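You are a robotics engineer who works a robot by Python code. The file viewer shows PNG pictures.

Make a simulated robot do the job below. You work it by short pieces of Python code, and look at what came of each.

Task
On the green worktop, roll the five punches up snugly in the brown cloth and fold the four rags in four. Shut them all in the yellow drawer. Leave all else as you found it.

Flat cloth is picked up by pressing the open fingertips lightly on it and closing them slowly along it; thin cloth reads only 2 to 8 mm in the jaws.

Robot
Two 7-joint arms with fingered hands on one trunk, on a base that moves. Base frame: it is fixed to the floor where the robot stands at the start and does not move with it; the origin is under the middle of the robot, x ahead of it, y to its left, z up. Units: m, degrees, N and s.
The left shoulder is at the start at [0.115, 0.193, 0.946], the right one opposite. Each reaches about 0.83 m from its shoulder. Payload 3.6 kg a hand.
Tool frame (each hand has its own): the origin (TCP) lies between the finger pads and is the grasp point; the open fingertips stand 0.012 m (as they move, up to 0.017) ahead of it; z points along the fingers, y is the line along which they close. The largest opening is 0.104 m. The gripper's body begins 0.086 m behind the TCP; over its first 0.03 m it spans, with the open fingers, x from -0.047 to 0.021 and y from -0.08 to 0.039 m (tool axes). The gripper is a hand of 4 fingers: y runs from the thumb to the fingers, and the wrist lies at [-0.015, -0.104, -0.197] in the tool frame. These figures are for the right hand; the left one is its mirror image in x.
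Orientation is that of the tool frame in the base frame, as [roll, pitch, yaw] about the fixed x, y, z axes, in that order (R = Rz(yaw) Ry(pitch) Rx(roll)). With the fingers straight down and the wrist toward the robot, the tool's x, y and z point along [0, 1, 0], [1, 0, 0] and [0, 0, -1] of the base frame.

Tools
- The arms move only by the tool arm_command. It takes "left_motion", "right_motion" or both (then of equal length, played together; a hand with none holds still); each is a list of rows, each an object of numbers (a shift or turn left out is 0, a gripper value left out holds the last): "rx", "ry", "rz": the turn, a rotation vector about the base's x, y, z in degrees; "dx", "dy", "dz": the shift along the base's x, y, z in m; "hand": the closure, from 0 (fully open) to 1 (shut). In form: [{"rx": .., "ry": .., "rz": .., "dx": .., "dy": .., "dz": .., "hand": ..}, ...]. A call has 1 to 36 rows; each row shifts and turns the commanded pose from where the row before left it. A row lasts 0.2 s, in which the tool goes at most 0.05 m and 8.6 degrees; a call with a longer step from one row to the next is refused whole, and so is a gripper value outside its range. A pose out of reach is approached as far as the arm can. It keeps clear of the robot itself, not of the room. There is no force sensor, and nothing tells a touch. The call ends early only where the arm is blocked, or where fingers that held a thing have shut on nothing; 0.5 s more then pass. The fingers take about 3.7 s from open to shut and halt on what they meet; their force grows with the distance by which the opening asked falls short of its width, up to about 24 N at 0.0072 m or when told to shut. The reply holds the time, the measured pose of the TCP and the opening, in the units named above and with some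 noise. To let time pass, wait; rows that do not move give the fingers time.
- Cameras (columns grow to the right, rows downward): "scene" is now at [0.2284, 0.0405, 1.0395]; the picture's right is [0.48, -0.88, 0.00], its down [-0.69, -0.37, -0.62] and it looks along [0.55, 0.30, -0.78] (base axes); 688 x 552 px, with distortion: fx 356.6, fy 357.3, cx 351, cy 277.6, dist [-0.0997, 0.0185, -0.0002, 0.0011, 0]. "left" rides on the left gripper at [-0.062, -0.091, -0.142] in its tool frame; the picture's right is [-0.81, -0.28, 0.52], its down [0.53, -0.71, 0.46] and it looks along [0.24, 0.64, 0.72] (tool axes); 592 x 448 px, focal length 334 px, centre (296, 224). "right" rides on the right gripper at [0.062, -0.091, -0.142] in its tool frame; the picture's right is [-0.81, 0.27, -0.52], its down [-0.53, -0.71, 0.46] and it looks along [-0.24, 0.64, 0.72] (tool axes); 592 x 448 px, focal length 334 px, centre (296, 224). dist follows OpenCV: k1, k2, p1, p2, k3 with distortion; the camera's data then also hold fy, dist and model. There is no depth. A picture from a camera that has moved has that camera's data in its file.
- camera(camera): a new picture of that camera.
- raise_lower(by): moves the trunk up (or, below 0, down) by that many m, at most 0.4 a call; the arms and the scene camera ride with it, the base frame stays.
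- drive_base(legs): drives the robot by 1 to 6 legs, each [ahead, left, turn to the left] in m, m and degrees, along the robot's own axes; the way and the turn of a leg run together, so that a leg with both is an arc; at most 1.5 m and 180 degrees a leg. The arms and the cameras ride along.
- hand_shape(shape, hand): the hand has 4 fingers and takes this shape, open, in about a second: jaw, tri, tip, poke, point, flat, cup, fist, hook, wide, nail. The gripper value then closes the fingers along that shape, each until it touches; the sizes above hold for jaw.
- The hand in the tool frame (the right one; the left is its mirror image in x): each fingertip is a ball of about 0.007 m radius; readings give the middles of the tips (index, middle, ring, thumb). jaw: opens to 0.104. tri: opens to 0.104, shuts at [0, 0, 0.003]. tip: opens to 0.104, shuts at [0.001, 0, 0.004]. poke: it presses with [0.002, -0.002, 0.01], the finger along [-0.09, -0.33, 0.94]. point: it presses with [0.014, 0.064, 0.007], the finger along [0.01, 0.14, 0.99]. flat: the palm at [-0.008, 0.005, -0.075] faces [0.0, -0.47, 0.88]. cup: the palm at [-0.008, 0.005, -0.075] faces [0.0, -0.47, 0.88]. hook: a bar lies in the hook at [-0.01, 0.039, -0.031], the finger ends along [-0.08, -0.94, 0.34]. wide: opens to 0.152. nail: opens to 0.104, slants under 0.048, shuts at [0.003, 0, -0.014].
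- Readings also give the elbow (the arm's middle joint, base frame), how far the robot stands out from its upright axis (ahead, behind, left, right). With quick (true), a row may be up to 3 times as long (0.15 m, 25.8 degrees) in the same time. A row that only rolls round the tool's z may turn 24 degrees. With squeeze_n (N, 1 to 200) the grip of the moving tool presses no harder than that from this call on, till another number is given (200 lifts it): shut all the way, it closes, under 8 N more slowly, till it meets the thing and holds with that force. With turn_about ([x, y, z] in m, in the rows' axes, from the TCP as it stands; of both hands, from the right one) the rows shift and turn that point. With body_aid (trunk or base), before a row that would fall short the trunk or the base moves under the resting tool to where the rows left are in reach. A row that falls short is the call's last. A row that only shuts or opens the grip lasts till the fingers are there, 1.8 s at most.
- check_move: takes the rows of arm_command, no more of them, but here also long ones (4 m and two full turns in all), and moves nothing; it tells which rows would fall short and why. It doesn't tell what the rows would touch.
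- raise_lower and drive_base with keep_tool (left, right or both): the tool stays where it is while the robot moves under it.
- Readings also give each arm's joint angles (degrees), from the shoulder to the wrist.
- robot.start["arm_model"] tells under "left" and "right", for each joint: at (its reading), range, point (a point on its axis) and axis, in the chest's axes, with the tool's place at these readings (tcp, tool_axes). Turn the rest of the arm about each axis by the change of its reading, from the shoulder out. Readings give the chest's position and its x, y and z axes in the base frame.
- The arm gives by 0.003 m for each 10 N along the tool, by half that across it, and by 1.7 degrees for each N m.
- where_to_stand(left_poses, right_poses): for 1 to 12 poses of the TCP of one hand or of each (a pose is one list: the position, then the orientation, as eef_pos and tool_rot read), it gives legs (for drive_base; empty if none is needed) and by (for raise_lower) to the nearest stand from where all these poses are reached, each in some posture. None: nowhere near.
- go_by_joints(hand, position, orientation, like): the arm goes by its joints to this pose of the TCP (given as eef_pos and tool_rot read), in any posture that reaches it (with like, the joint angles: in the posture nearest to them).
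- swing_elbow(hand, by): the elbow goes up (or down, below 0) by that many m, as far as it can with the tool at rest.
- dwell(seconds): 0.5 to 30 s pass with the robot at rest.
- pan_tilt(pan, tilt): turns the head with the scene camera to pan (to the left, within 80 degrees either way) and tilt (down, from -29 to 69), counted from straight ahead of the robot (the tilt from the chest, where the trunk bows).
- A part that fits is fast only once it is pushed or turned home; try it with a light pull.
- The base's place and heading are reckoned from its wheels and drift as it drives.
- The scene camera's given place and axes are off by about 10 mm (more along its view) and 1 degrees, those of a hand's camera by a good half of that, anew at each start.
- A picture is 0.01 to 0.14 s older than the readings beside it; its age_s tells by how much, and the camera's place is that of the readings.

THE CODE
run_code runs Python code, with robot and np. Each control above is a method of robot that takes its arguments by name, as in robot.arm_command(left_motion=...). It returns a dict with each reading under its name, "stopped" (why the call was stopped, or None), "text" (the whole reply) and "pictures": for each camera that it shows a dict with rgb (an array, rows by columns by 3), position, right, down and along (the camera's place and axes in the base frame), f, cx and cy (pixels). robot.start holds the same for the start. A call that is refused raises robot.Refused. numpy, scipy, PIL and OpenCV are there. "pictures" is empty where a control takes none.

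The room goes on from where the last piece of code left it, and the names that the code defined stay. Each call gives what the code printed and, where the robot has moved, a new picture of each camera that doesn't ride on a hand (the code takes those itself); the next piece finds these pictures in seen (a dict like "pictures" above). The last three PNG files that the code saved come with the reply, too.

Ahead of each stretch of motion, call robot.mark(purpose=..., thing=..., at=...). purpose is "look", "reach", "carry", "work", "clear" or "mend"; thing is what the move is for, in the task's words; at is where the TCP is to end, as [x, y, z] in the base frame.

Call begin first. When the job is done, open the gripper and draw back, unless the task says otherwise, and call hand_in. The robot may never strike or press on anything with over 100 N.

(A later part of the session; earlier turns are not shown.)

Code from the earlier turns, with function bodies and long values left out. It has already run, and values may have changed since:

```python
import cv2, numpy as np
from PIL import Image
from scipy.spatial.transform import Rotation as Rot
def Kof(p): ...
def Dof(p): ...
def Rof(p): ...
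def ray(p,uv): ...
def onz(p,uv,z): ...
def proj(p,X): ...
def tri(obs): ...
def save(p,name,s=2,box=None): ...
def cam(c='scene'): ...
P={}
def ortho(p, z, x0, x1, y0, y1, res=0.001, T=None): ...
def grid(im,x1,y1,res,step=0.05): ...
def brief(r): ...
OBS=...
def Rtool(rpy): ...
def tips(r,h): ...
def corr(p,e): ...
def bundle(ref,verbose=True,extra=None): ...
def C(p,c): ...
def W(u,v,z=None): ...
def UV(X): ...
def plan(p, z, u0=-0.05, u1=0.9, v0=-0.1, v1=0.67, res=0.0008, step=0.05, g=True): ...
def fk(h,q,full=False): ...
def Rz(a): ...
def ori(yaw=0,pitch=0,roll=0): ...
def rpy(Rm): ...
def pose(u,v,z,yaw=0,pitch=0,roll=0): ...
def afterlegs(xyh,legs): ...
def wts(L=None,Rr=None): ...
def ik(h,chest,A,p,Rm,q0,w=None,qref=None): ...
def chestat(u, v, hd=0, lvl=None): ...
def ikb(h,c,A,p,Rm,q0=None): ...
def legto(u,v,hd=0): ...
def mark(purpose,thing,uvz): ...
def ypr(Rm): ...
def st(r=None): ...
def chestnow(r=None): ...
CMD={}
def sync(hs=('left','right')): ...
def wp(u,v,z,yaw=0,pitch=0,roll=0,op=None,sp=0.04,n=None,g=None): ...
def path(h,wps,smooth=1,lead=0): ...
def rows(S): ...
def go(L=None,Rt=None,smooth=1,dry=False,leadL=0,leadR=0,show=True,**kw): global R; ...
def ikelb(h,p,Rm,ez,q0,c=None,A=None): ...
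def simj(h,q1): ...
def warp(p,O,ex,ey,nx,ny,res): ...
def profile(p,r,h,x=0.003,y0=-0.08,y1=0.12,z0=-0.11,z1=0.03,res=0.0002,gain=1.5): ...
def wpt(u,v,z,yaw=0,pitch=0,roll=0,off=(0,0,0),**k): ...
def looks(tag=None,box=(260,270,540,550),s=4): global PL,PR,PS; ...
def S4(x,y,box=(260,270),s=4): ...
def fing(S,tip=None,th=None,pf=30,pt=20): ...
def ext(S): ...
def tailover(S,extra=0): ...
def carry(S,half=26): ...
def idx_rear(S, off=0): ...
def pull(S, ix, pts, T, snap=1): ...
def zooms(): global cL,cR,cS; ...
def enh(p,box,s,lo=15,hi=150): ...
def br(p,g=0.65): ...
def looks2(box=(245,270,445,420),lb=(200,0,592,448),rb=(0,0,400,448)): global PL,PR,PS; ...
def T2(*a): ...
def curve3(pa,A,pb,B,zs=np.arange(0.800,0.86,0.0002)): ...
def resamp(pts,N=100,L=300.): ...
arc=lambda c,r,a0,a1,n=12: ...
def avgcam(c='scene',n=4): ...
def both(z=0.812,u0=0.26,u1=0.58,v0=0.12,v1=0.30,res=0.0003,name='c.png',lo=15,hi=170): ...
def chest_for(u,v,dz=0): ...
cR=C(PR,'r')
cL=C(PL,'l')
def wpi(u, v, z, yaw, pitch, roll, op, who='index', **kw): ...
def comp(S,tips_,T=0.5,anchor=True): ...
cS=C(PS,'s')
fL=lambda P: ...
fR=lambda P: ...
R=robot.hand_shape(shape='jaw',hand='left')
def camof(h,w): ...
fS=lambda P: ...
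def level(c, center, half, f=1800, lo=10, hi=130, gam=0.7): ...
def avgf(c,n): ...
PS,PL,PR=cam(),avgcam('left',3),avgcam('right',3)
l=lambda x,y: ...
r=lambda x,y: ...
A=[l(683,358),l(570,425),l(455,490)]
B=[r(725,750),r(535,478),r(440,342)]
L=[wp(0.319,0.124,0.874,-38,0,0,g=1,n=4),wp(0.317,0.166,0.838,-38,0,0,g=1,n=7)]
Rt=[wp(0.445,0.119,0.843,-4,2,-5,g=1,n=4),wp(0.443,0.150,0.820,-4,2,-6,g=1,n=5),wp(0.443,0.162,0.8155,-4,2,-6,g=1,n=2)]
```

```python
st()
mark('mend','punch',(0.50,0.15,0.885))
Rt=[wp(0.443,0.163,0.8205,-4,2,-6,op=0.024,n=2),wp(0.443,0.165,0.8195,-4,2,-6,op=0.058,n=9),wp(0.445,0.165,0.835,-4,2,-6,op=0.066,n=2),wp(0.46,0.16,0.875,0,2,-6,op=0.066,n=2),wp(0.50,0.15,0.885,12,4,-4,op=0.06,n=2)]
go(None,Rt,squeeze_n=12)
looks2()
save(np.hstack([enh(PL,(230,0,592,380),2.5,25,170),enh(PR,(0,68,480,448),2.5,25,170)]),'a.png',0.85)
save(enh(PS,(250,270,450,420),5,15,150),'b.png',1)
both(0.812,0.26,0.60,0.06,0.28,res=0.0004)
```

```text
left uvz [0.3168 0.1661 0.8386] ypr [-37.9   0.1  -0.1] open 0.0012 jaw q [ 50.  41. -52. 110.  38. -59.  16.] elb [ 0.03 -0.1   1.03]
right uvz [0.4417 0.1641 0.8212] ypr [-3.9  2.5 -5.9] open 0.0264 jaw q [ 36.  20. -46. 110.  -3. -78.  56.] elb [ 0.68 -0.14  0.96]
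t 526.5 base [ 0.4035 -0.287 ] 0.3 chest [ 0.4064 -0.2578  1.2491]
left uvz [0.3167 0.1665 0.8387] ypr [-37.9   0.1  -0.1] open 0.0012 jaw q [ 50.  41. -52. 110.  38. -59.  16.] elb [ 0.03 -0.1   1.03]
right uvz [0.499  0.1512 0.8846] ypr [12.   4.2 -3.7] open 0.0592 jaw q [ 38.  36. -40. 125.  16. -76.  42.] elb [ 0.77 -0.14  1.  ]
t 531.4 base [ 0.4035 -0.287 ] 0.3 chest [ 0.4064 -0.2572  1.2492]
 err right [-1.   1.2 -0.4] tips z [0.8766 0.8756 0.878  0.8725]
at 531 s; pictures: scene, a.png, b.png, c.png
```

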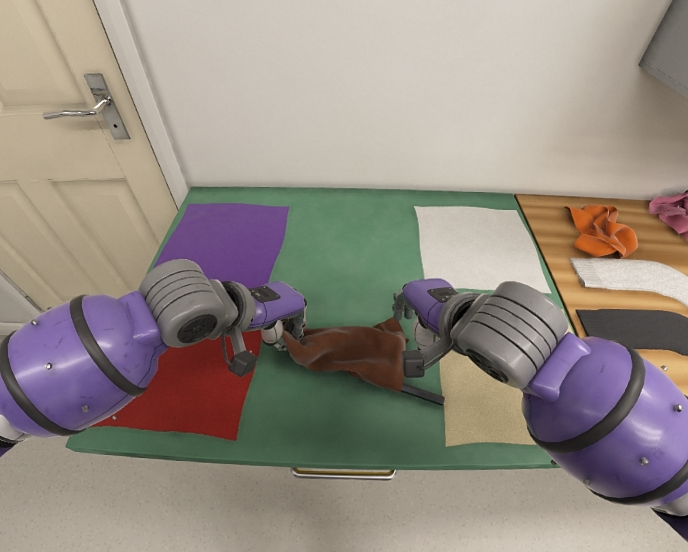

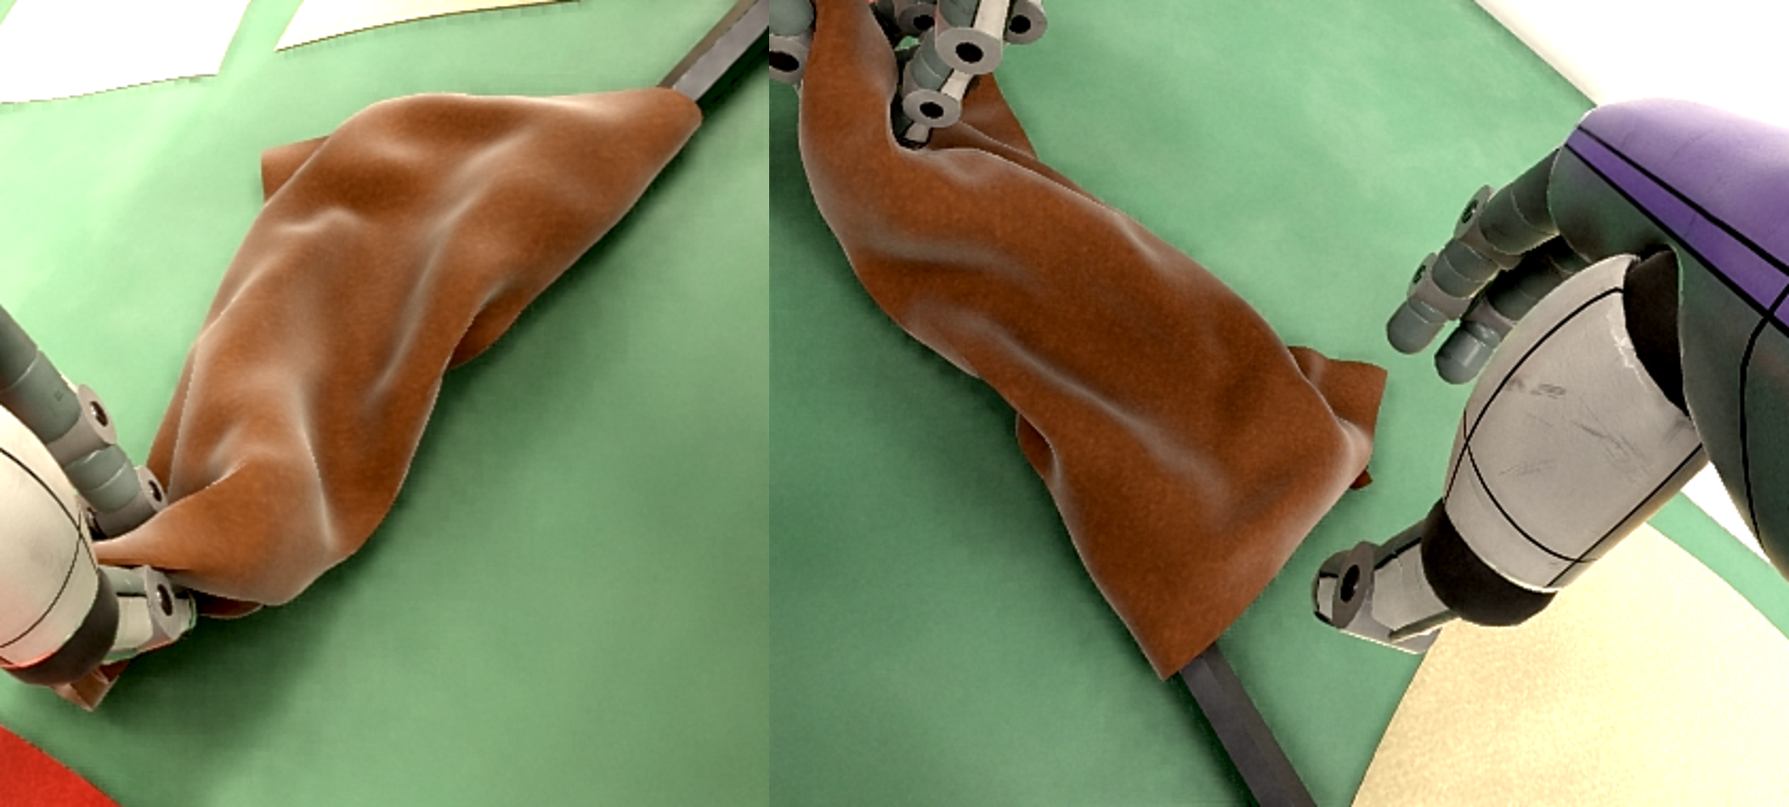

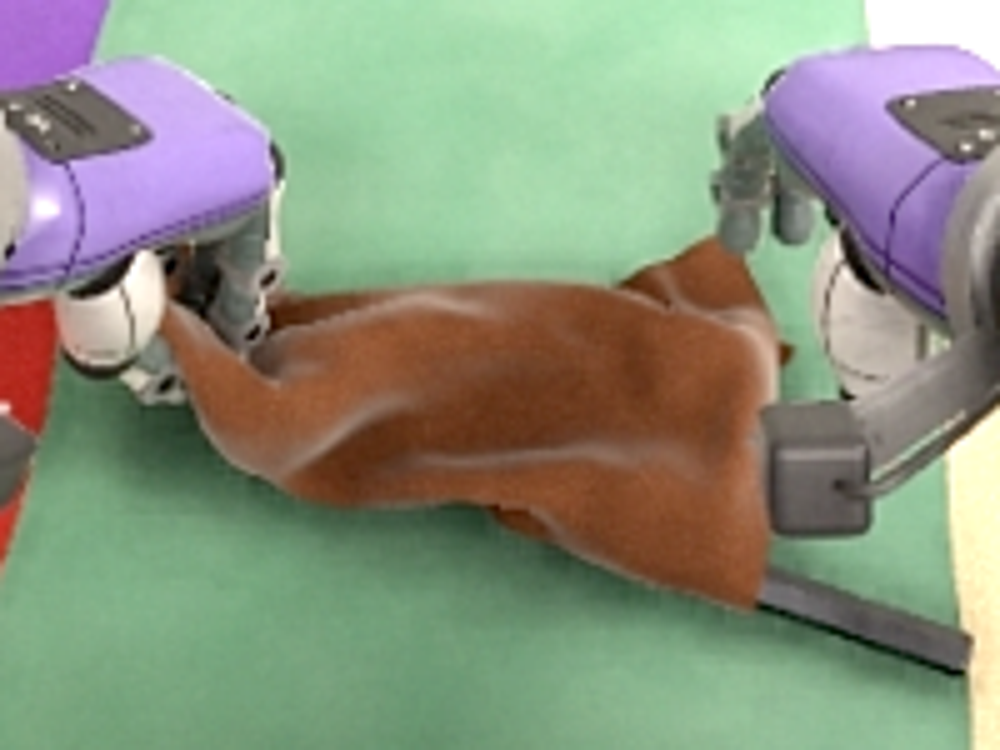

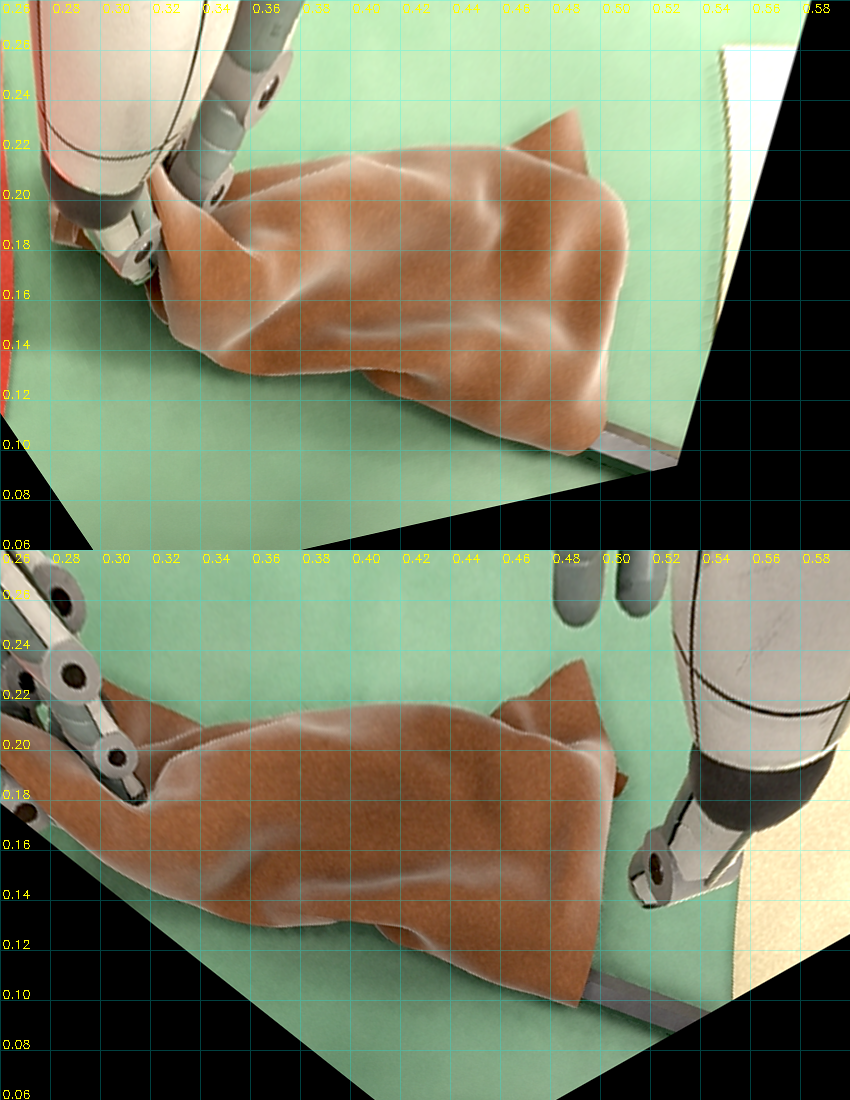

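```python
g=CMD['right'][2];sync(['right']);CMD['right'][2]=g
w=wpi(0.517,0.072,0.822,86,44,0,0.05,who='thumb')
mark('mend','punch',tuple(UV(w['p'])))
Rt=[wpi(0.525,0.08,0.855,60,30,0,0.05,who='thumb',n=7),wpi(0.517,0.072,0.822,86,44,0,0.05,who='thumb',n=5)]
go(None,Rt)
PS,PL,PR=cam(),avgcam('left',2),avgcam('right',4);zooms()
print(np.round([UV(t) for t in tips(R,'right')],4))
save(br(PR),'a.png',2)
Image.fromarray(level(cR,W(0.49,0.16,0.812),(600,260),f=1900,lo=5,hi=130)).save('b.png')
save(plan(br(cS),0.808,0.26,0.60,0.04,0.28,res=0.0004,step=0.02),'c.png',1.2)
```

```text
left uvz [0.3167 0.1666 0.8388] ypr [-37.9   0.1  -0.1] open 0.0012 jaw q [ 50.  41. -53. 110.  38. -59.  17.] elb [ 0.02 -0.1   1.03]
right uvz [0.497  0.0733 0.847 ] ypr [86.2 43.8 -0.1] open 0.0499 jaw q [  88.   53. -125.   90.   23.   50.   27.] elb [ 0.83 -0.05  1.15]
t 534.7 base [ 0.4035 -0.287 ] 0.3 chest [ 0.4064 -0.257   1.2491]
 err right [ 0.6 -0.2  0.3] tips z [0.8599 0.8595 0.8627 0.8148]
[[0.4708 0.0694 0.8669]
 [0.4718 0.0852 0.8665]
 [0.4751 0.1018 0.8697]
 [0.5187 0.072  0.8218]]
at 535 s; pictures: scene, a.png, b.png, c.png
```

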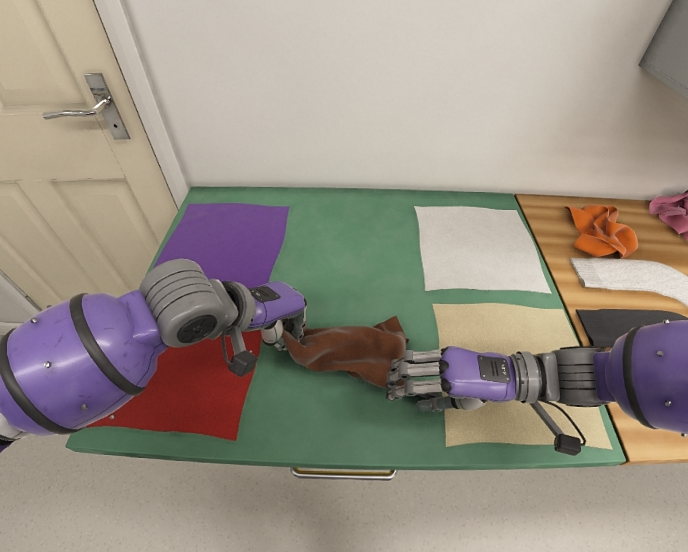

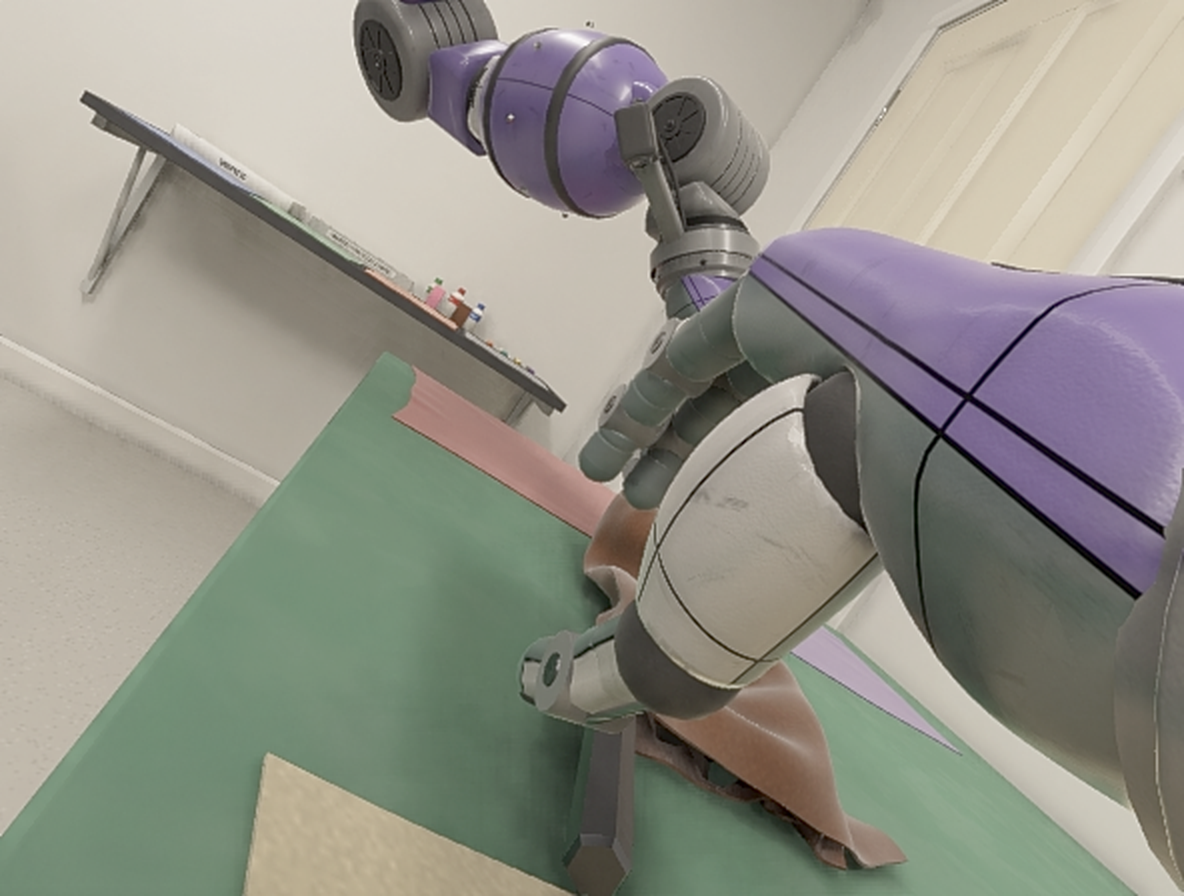

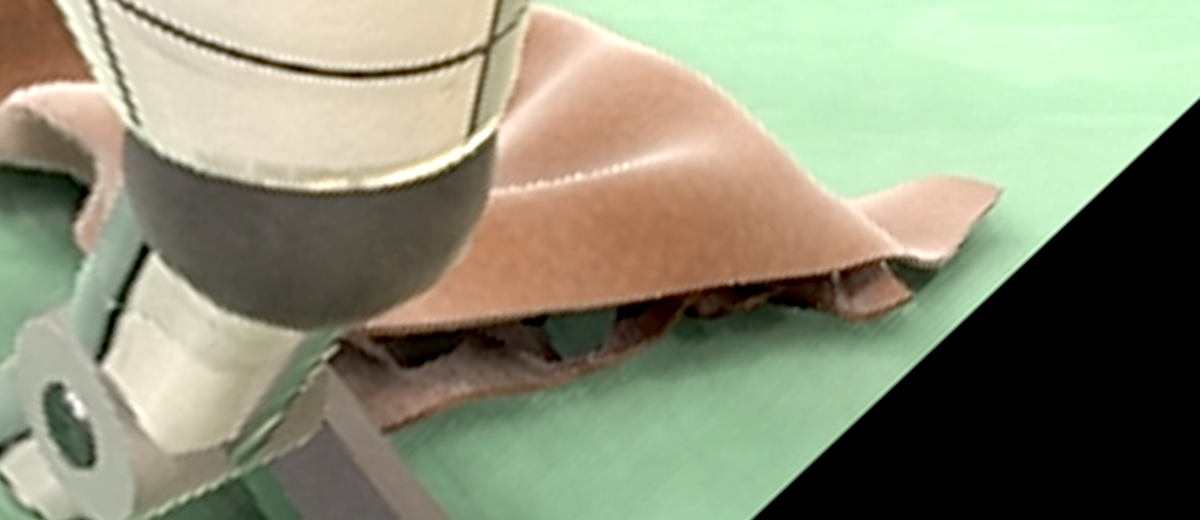

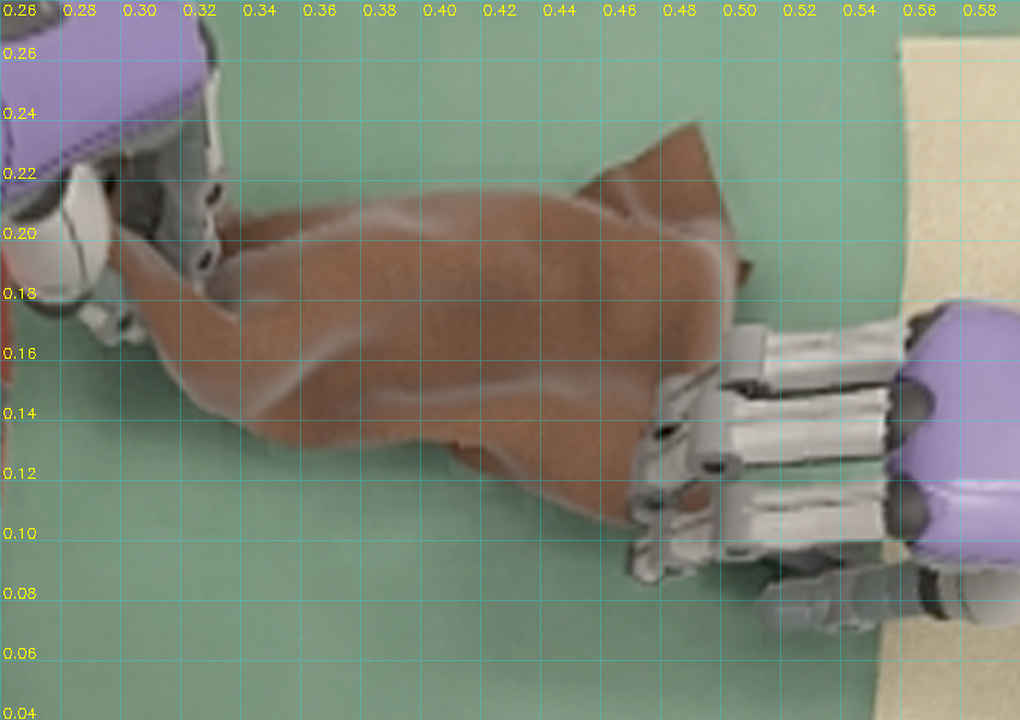

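```python
print(UV(cR['position']))
for n,p,z in [('end',(298.5,431),0.807),('axis top',(303,370),0.812),('hex2',(361,386),0.8095),('cav',(333,367),0.8095),('edge1',(320,378),0.802),('edge2',(372,401),0.802),('corner',(421,433),0.802),('tailcorner',(452,431),0.803)]:
    print(n,UV(onz(cR,p,z)[0]))
save(enh(PR,(270,320,470,448),6,5,110),'a.png',1)
save(plan(br(cL),0.808,0.26,0.60,0.04,0.28,res=0.0004,step=0.02),'c.png',1.2)
```

```text
[0.6595 0.0026 0.8846]
end [0.5544 0.0865 0.807 ]
axis top [0.5181 0.096  0.812 ]
hex2 [0.5006 0.147  0.8095]
cav [0.4941 0.1277 0.8095]
edge1 [0.4986 0.1214 0.802 ]
edge2 [0.4969 0.1642 0.802 ]
corner [0.5073 0.2007 0.802 ]
tailcorner [0.4881 0.2493 0.803 ]
at 535 s; pictures: a.png, c.png
```

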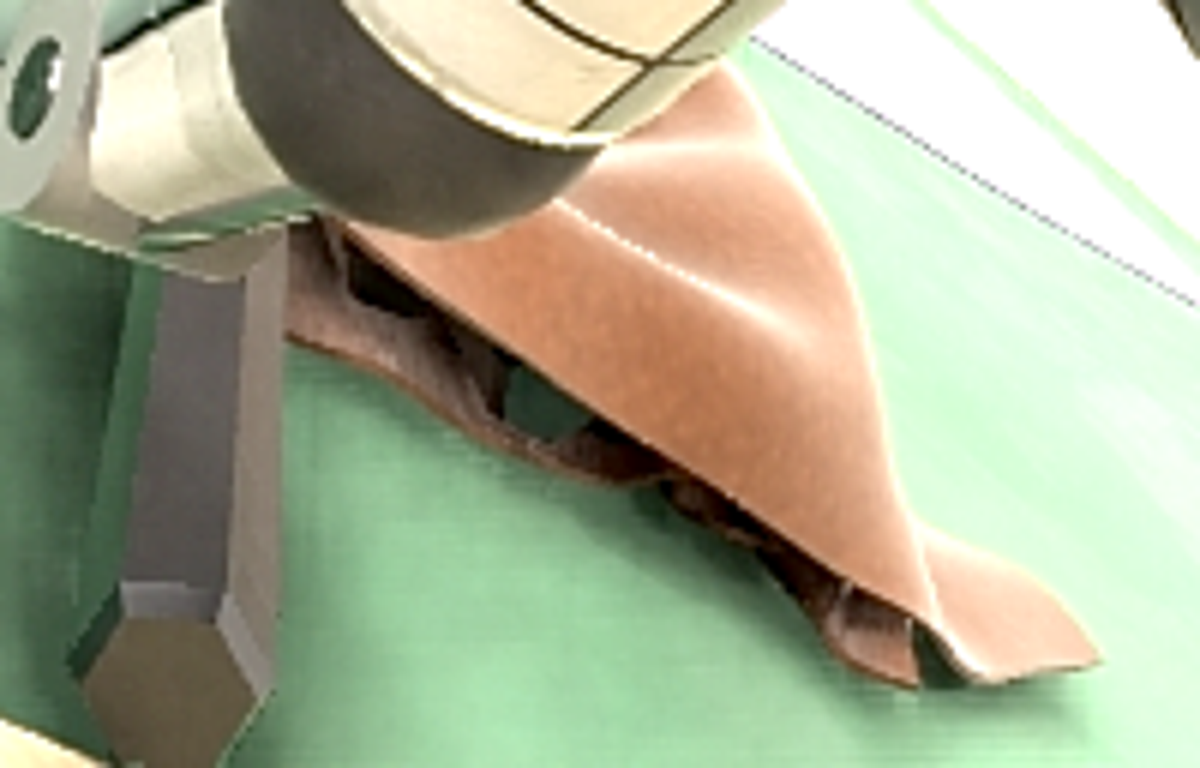

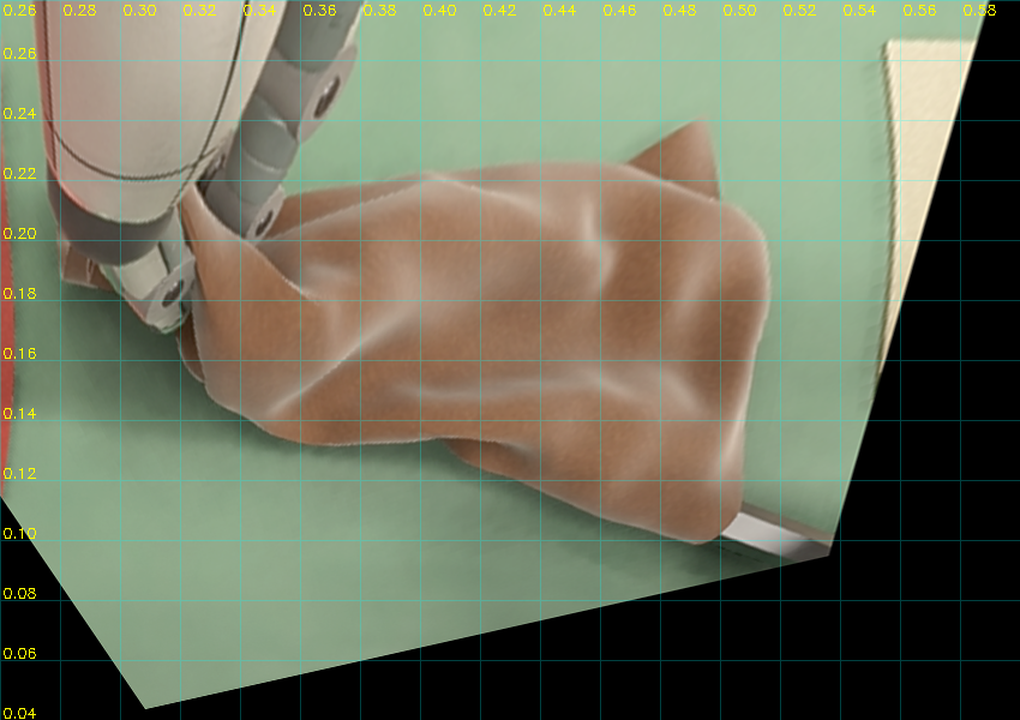

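```python
w=wpi(0.519,0.118,0.8095,86,44,0,0.05,who='thumb')
mark('mend','punch',tuple(UV(w['p'])))
Rt=[wpi(0.517,0.076,0.8095,86,44,0,0.05,who='thumb',n=2),wpi(0.519,0.118,0.8095,86,44,0,0.05,who='thumb',n=7)]
go(None,Rt)
PS,PL,PR=cam(),avgcam('left',2),avgcam('right',4);zooms()
print(np.round([UV(t) for t in tips(R,'right')],4))
save(enh(PR,(220,230,480,448),4.5,5,130),'a.png',1)
save(plan(br(cL),0.808,0.26,0.60,0.04,0.28,res=0.0004,step=0.02),'b.png',1.2)
save(plan(br(cS),0.808,0.26,0.60,0.04,0.28,res=0.0004,step=0.02),'c.png',1.2)
```

```text
left uvz [0.3167 0.1666 0.8388] ypr [-37.9   0.1  -0.1] open 0.0012 jaw q [ 50.  41. -53. 110.  38. -59.  17.] elb [ 0.02 -0.1   1.03]
right uvz [0.4982 0.1195 0.8347] ypr [86.1 43.7 -0.1] open 0.0499 jaw q [  87.   46. -123.   78.   23.   56.   32.] elb [ 0.81 -0.03  1.13]
t 536.9 base [ 0.4035 -0.287 ] 0.3 chest [ 0.4064 -0.257   1.2491]
 err right [-0.3  0.   0.5] tips z [0.8476 0.8471 0.8503 0.8025]
[[0.4719 0.1157 0.8546]
 [0.4729 0.1315 0.8541]
 [0.4763 0.148  0.8573]
 [0.5198 0.1182 0.8095]]
at 537 s; pictures: scene, a.png, b.png, c.png
```

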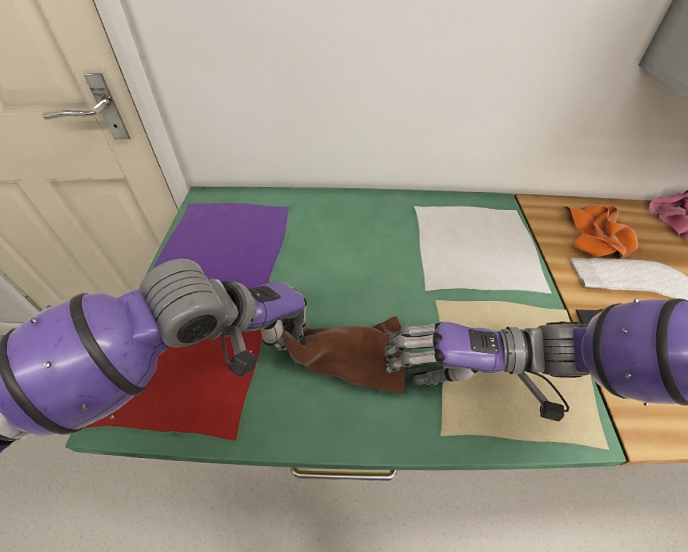

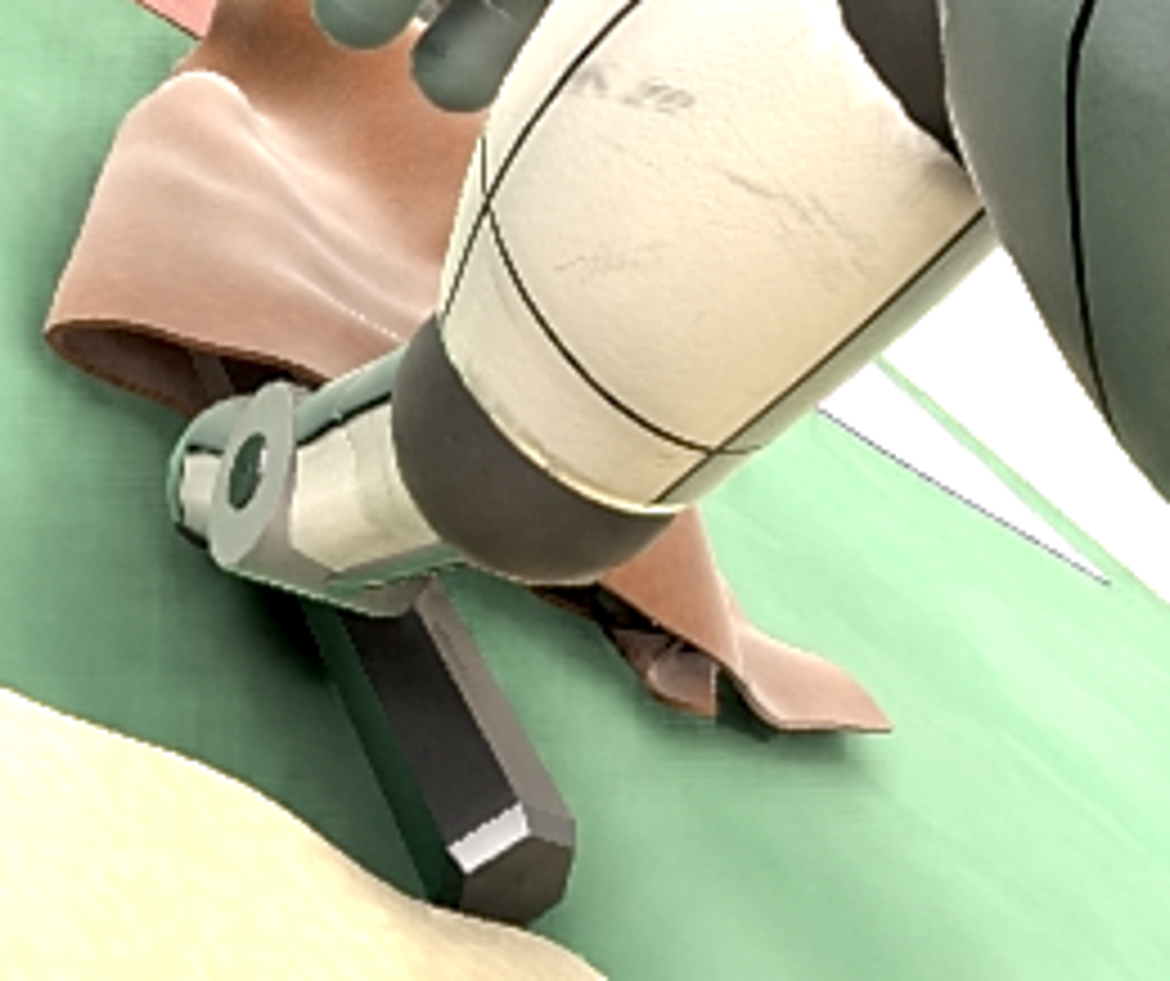

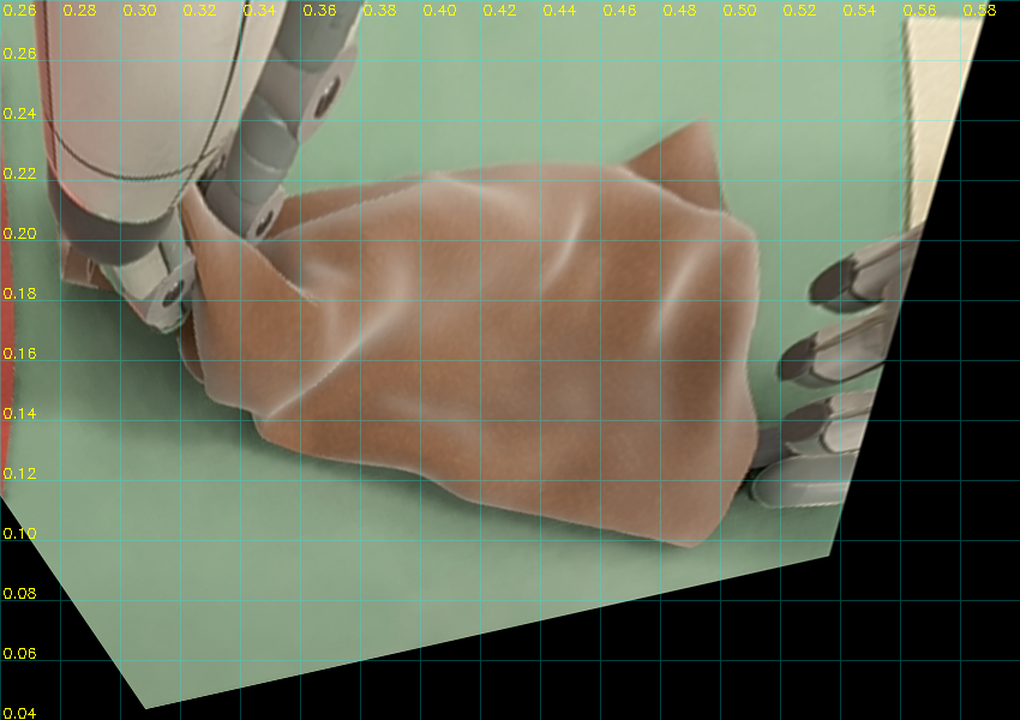

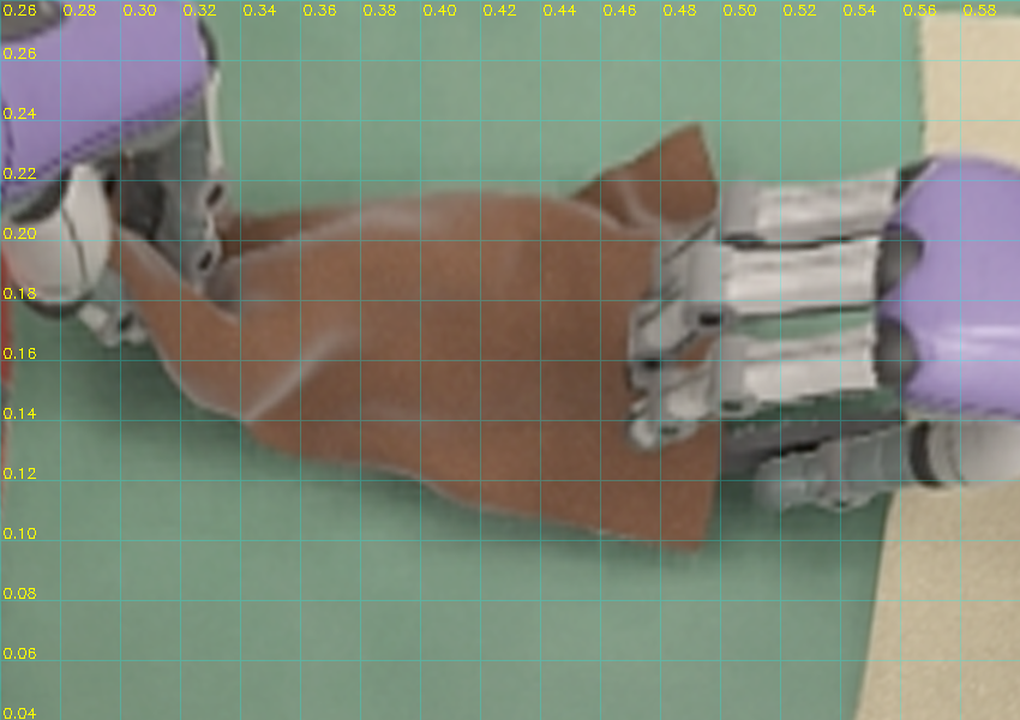

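```python
E=UV(onz(cR,(334.4,424.4),0.8068)[0]);A=UV(onz(cR,(220+385/4.5,230+620/4.5),0.812)[0]);print(E,A)
T=lambda u,v,z,n:wpi(u,v,z,86,44,0,0.05,who='thumb',n=n)
mark('mend','punch',tuple(UV(T(0.545,0.127,0.811,1)['p'])))
Rt=[T(0.535,0.110,0.818,2),T(0.570,0.118,0.821,2),T(E[0]+0.014,E[1]+0.001,0.8125,2),T(E[0]+0.007,E[1]+0.001,0.8115,2),T(0.545,0.127,0.8108,5)]
go(None,Rt)
PS,PL,PR=cam(),avgcam('left',2),avgcam('right',4);zooms()
print(np.round([UV(t) for t in tips(R,'right')],4))
save(enh(PR,(220,230,480,448),4.5,5,130),'a.png',1)
save(plan(br(cL),0.808,0.26,0.60,0.04,0.28,res=0.0004,step=0.02),'b.png',1.2)
save(plan(br(cS),0.808,0.26,0.60,0.04,0.28,res=0.0004,step=0.02),'c.png',1.2)
```

```text
[0.561  0.1397 0.8068] [0.5403 0.1284 0.812 ]
left uvz [0.3167 0.1666 0.8388] ypr [-37.9   0.1  -0.1] open 0.0012 jaw q [ 50.  41. -53. 110.  38. -59.  17.] elb [ 0.02 -0.1   1.03]
right uvz [0.5247 0.1291 0.8362] ypr [86.1 43.7 -0.1] open 0.0505 jaw q [  87.   47. -122.   73.   20.   60.   35.] elb [ 0.81 -0.03  1.13]
t 540.1 base [ 0.4035 -0.287 ] 0.3 chest [ 0.4064 -0.257   1.2491]
 err right [0.3 0.7 0.7] tips z [0.8491 0.8486 0.8518 0.804 ]
Traceback (most recent call last):
  File "code196", line 6, in <module>
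    PS,PL,PR=cam(),avgcam('left',2),avgcam('right',4);zooms()
                                                      ~~~~~^^
  File "code48", line 6, in zooms
    cS,cL,cR=C(PS,'s'),C(PL,'l'),C(PR,'r')
             ~^^^^^^^^
  File "code7", line 2, in C
    def C(p,c): return corr(p,E[c])
                              ~^^^
IndexError: only integers, slices (`:`), ellipsis (`...`), numpy.newaxis (`None`) and integer or boolean arrays are valid indices
at 540 s; pictures: scene
```

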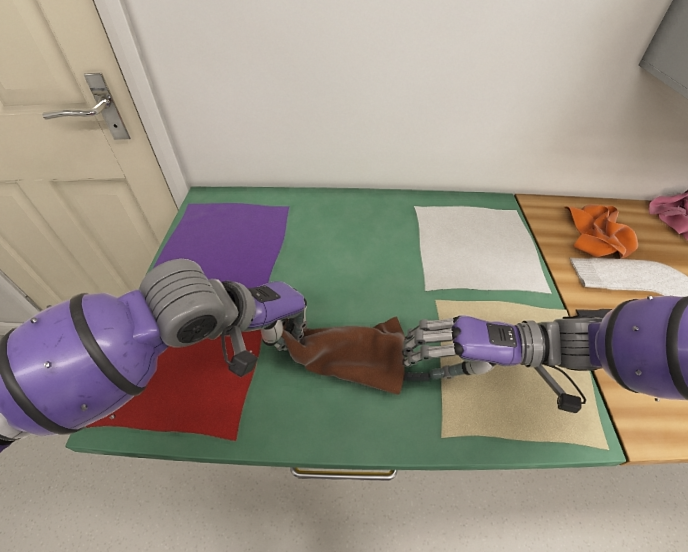

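```python
import linecache,re
ks=[k for k in linecache.cache if k.startswith('code')]
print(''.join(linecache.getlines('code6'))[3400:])
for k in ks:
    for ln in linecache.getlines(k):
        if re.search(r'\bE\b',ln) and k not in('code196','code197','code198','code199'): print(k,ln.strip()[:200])
old={'s':cS,'l':cL}
for c,p in (('s',PS),('l',PL)):
    Rm=Rof(p);print(c,np.round(Rm.T@(np.array(old[c]['position'])-np.array(p['position'])),4),np.round(Rot.from_matrix(Rm.T@Rof(old[c])).as_rotvec(),4))
```

```text
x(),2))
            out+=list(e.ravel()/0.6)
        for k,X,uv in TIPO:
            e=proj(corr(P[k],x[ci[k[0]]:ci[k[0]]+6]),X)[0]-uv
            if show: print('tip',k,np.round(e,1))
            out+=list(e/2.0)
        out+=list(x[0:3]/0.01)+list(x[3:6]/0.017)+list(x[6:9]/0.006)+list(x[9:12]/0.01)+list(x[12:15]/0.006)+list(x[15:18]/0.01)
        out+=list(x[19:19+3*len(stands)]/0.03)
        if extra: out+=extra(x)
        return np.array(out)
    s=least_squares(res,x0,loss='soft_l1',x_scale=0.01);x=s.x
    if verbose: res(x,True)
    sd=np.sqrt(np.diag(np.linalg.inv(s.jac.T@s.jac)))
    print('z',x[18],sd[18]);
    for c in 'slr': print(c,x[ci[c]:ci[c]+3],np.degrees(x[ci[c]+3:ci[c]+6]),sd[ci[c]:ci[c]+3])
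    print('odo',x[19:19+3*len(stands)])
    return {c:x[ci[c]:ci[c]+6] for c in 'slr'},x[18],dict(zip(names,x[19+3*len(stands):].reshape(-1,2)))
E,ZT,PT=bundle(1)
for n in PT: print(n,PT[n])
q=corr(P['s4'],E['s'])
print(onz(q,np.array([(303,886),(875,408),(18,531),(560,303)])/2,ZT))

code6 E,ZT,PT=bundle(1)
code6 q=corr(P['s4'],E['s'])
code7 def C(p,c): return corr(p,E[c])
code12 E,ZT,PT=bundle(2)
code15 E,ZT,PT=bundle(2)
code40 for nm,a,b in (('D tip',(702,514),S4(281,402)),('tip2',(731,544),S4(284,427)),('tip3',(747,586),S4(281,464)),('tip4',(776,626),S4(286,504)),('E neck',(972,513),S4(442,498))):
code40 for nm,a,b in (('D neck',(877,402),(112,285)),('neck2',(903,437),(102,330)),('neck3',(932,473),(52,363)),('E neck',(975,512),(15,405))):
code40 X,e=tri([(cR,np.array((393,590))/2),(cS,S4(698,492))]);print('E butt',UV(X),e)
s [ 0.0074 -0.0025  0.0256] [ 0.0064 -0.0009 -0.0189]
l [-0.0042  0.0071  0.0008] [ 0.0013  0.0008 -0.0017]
at 540 s; pictures: none, as the robot has not moved
```

```python
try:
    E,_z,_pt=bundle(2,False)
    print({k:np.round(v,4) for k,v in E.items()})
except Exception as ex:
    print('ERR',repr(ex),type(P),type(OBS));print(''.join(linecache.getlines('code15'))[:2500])
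```

```text
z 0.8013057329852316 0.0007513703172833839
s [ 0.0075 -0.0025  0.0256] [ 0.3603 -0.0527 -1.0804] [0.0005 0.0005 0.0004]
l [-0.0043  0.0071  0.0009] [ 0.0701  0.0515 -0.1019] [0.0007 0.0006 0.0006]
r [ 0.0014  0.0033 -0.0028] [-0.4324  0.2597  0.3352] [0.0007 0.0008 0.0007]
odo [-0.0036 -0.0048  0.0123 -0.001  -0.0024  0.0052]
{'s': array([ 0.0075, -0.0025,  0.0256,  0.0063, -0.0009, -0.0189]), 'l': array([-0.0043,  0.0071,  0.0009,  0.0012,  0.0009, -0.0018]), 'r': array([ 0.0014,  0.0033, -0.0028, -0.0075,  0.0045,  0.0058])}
at 540 s; pictures: none, as the robot has not moved
```

```python
CAMERR={k:v.copy() for k,v in E.items()}
def C(p,c): return corr(p,CAMERR[c])
def look3(z=0.808,box=(220,230,480,448),reg=(0.26,0.60,0.04,0.28)):
    global PS,PL,PR
    PS,PL,PR=avgcam('scene',2),avgcam('left',2),avgcam('right',3);zooms()
    save(enh(PR,box,1170/(box[2]-box[0]),5,130),'a.png',1)
    save(plan(br(cL),z,*reg,res=0.0004,step=0.02),'b.png',1.2)
    save(plan(br(cS),z,*reg,res=0.0004,step=0.02),'c.png',1.2)
look3()
print(np.round([UV(t) for t in tips(R,'right')],4))
```

```text
[[0.4985 0.1253 0.8561]
 [0.4995 0.1412 0.8556]
 [0.5029 0.1577 0.8588]
 [0.5464 0.1279 0.811 ]]
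at 540 s; pictures: a.png, b.png, c.png
```

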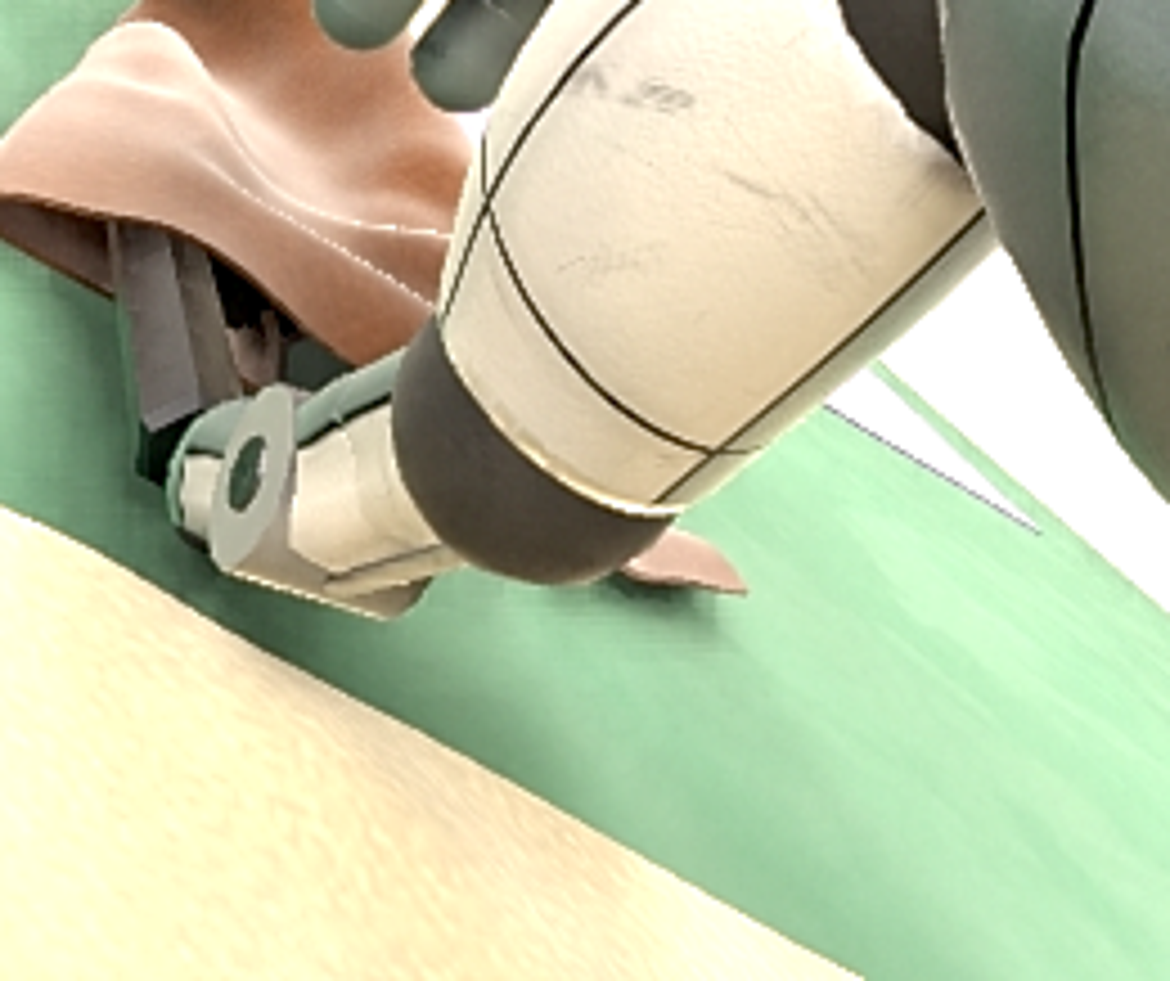

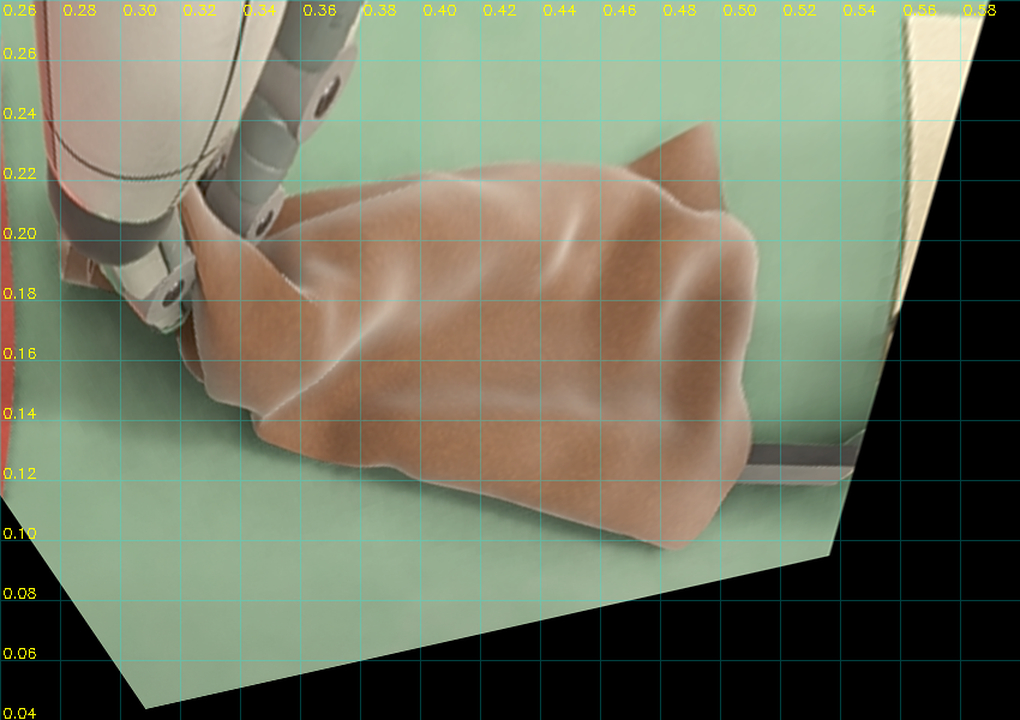

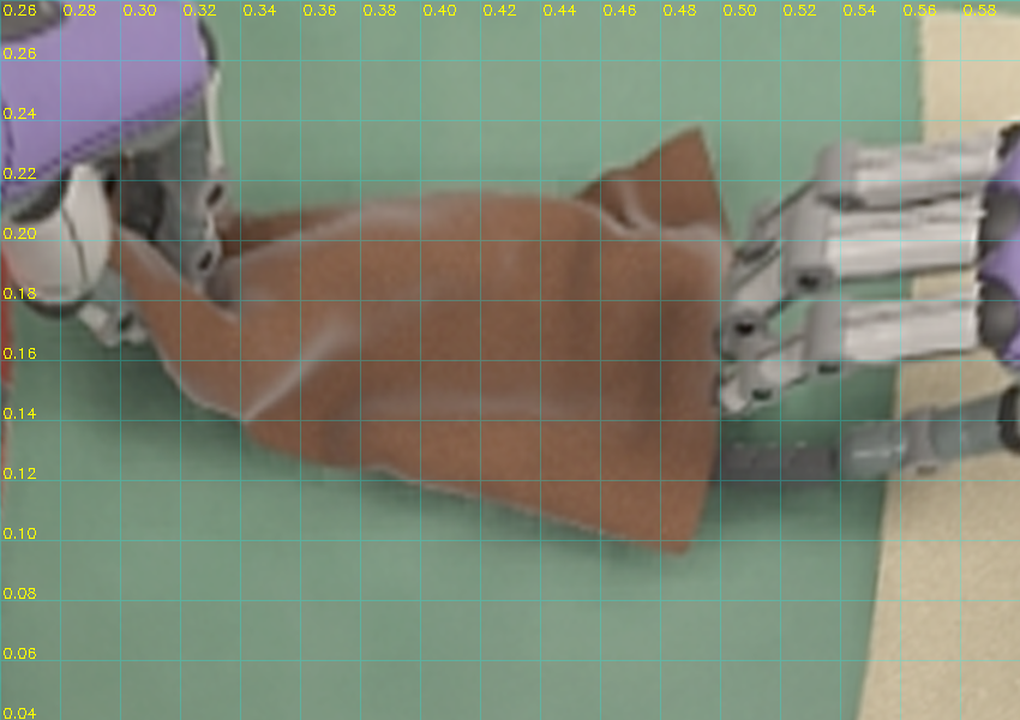

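```python
T=lambda u,v,z,n,p=44:wpi(u,v,z,86,p,0,0.05,who='thumb',n=n)
g=CMD['right'][2]
mark('mend','punch',tuple(UV(T(0.506,0.126,0.811,1)['p'])))
Rt=[T(0.535,0.122,0.8108,3),T(0.506,0.1255,0.811,6,47)]
go(None,Rt)
look3()
print(np.round([UV(t) for t in tips(R,'right')],4))
```

```text
left uvz [0.3167 0.1667 0.8387] ypr [-37.9   0.1  -0.1] open 0.0012 jaw q [ 50.  41. -53. 110.  38. -59.  17.] elb [ 0.02 -0.1   1.03]
right uvz [0.4866 0.1272 0.8369] ypr [86.  46.6 -0.4] open 0.0505 jaw q [  84.   44. -119.   74.   22.   58.   33.] elb [ 0.8  -0.03  1.12]
t 542.3 base [ 0.4035 -0.287 ] 0.3 chest [ 0.4063 -0.2569  1.2491]
 err right [-0.2  0.4  0.1] tips z [0.8511 0.8506 0.8536 0.8037]
[[0.4613 0.1234 0.8581]
 [0.4624 0.1392 0.8576]
 [0.4659 0.1558 0.8606]
 [0.507  0.126  0.8107]]
at 542 s; pictures: scene, a.png, b.png, c.png
```

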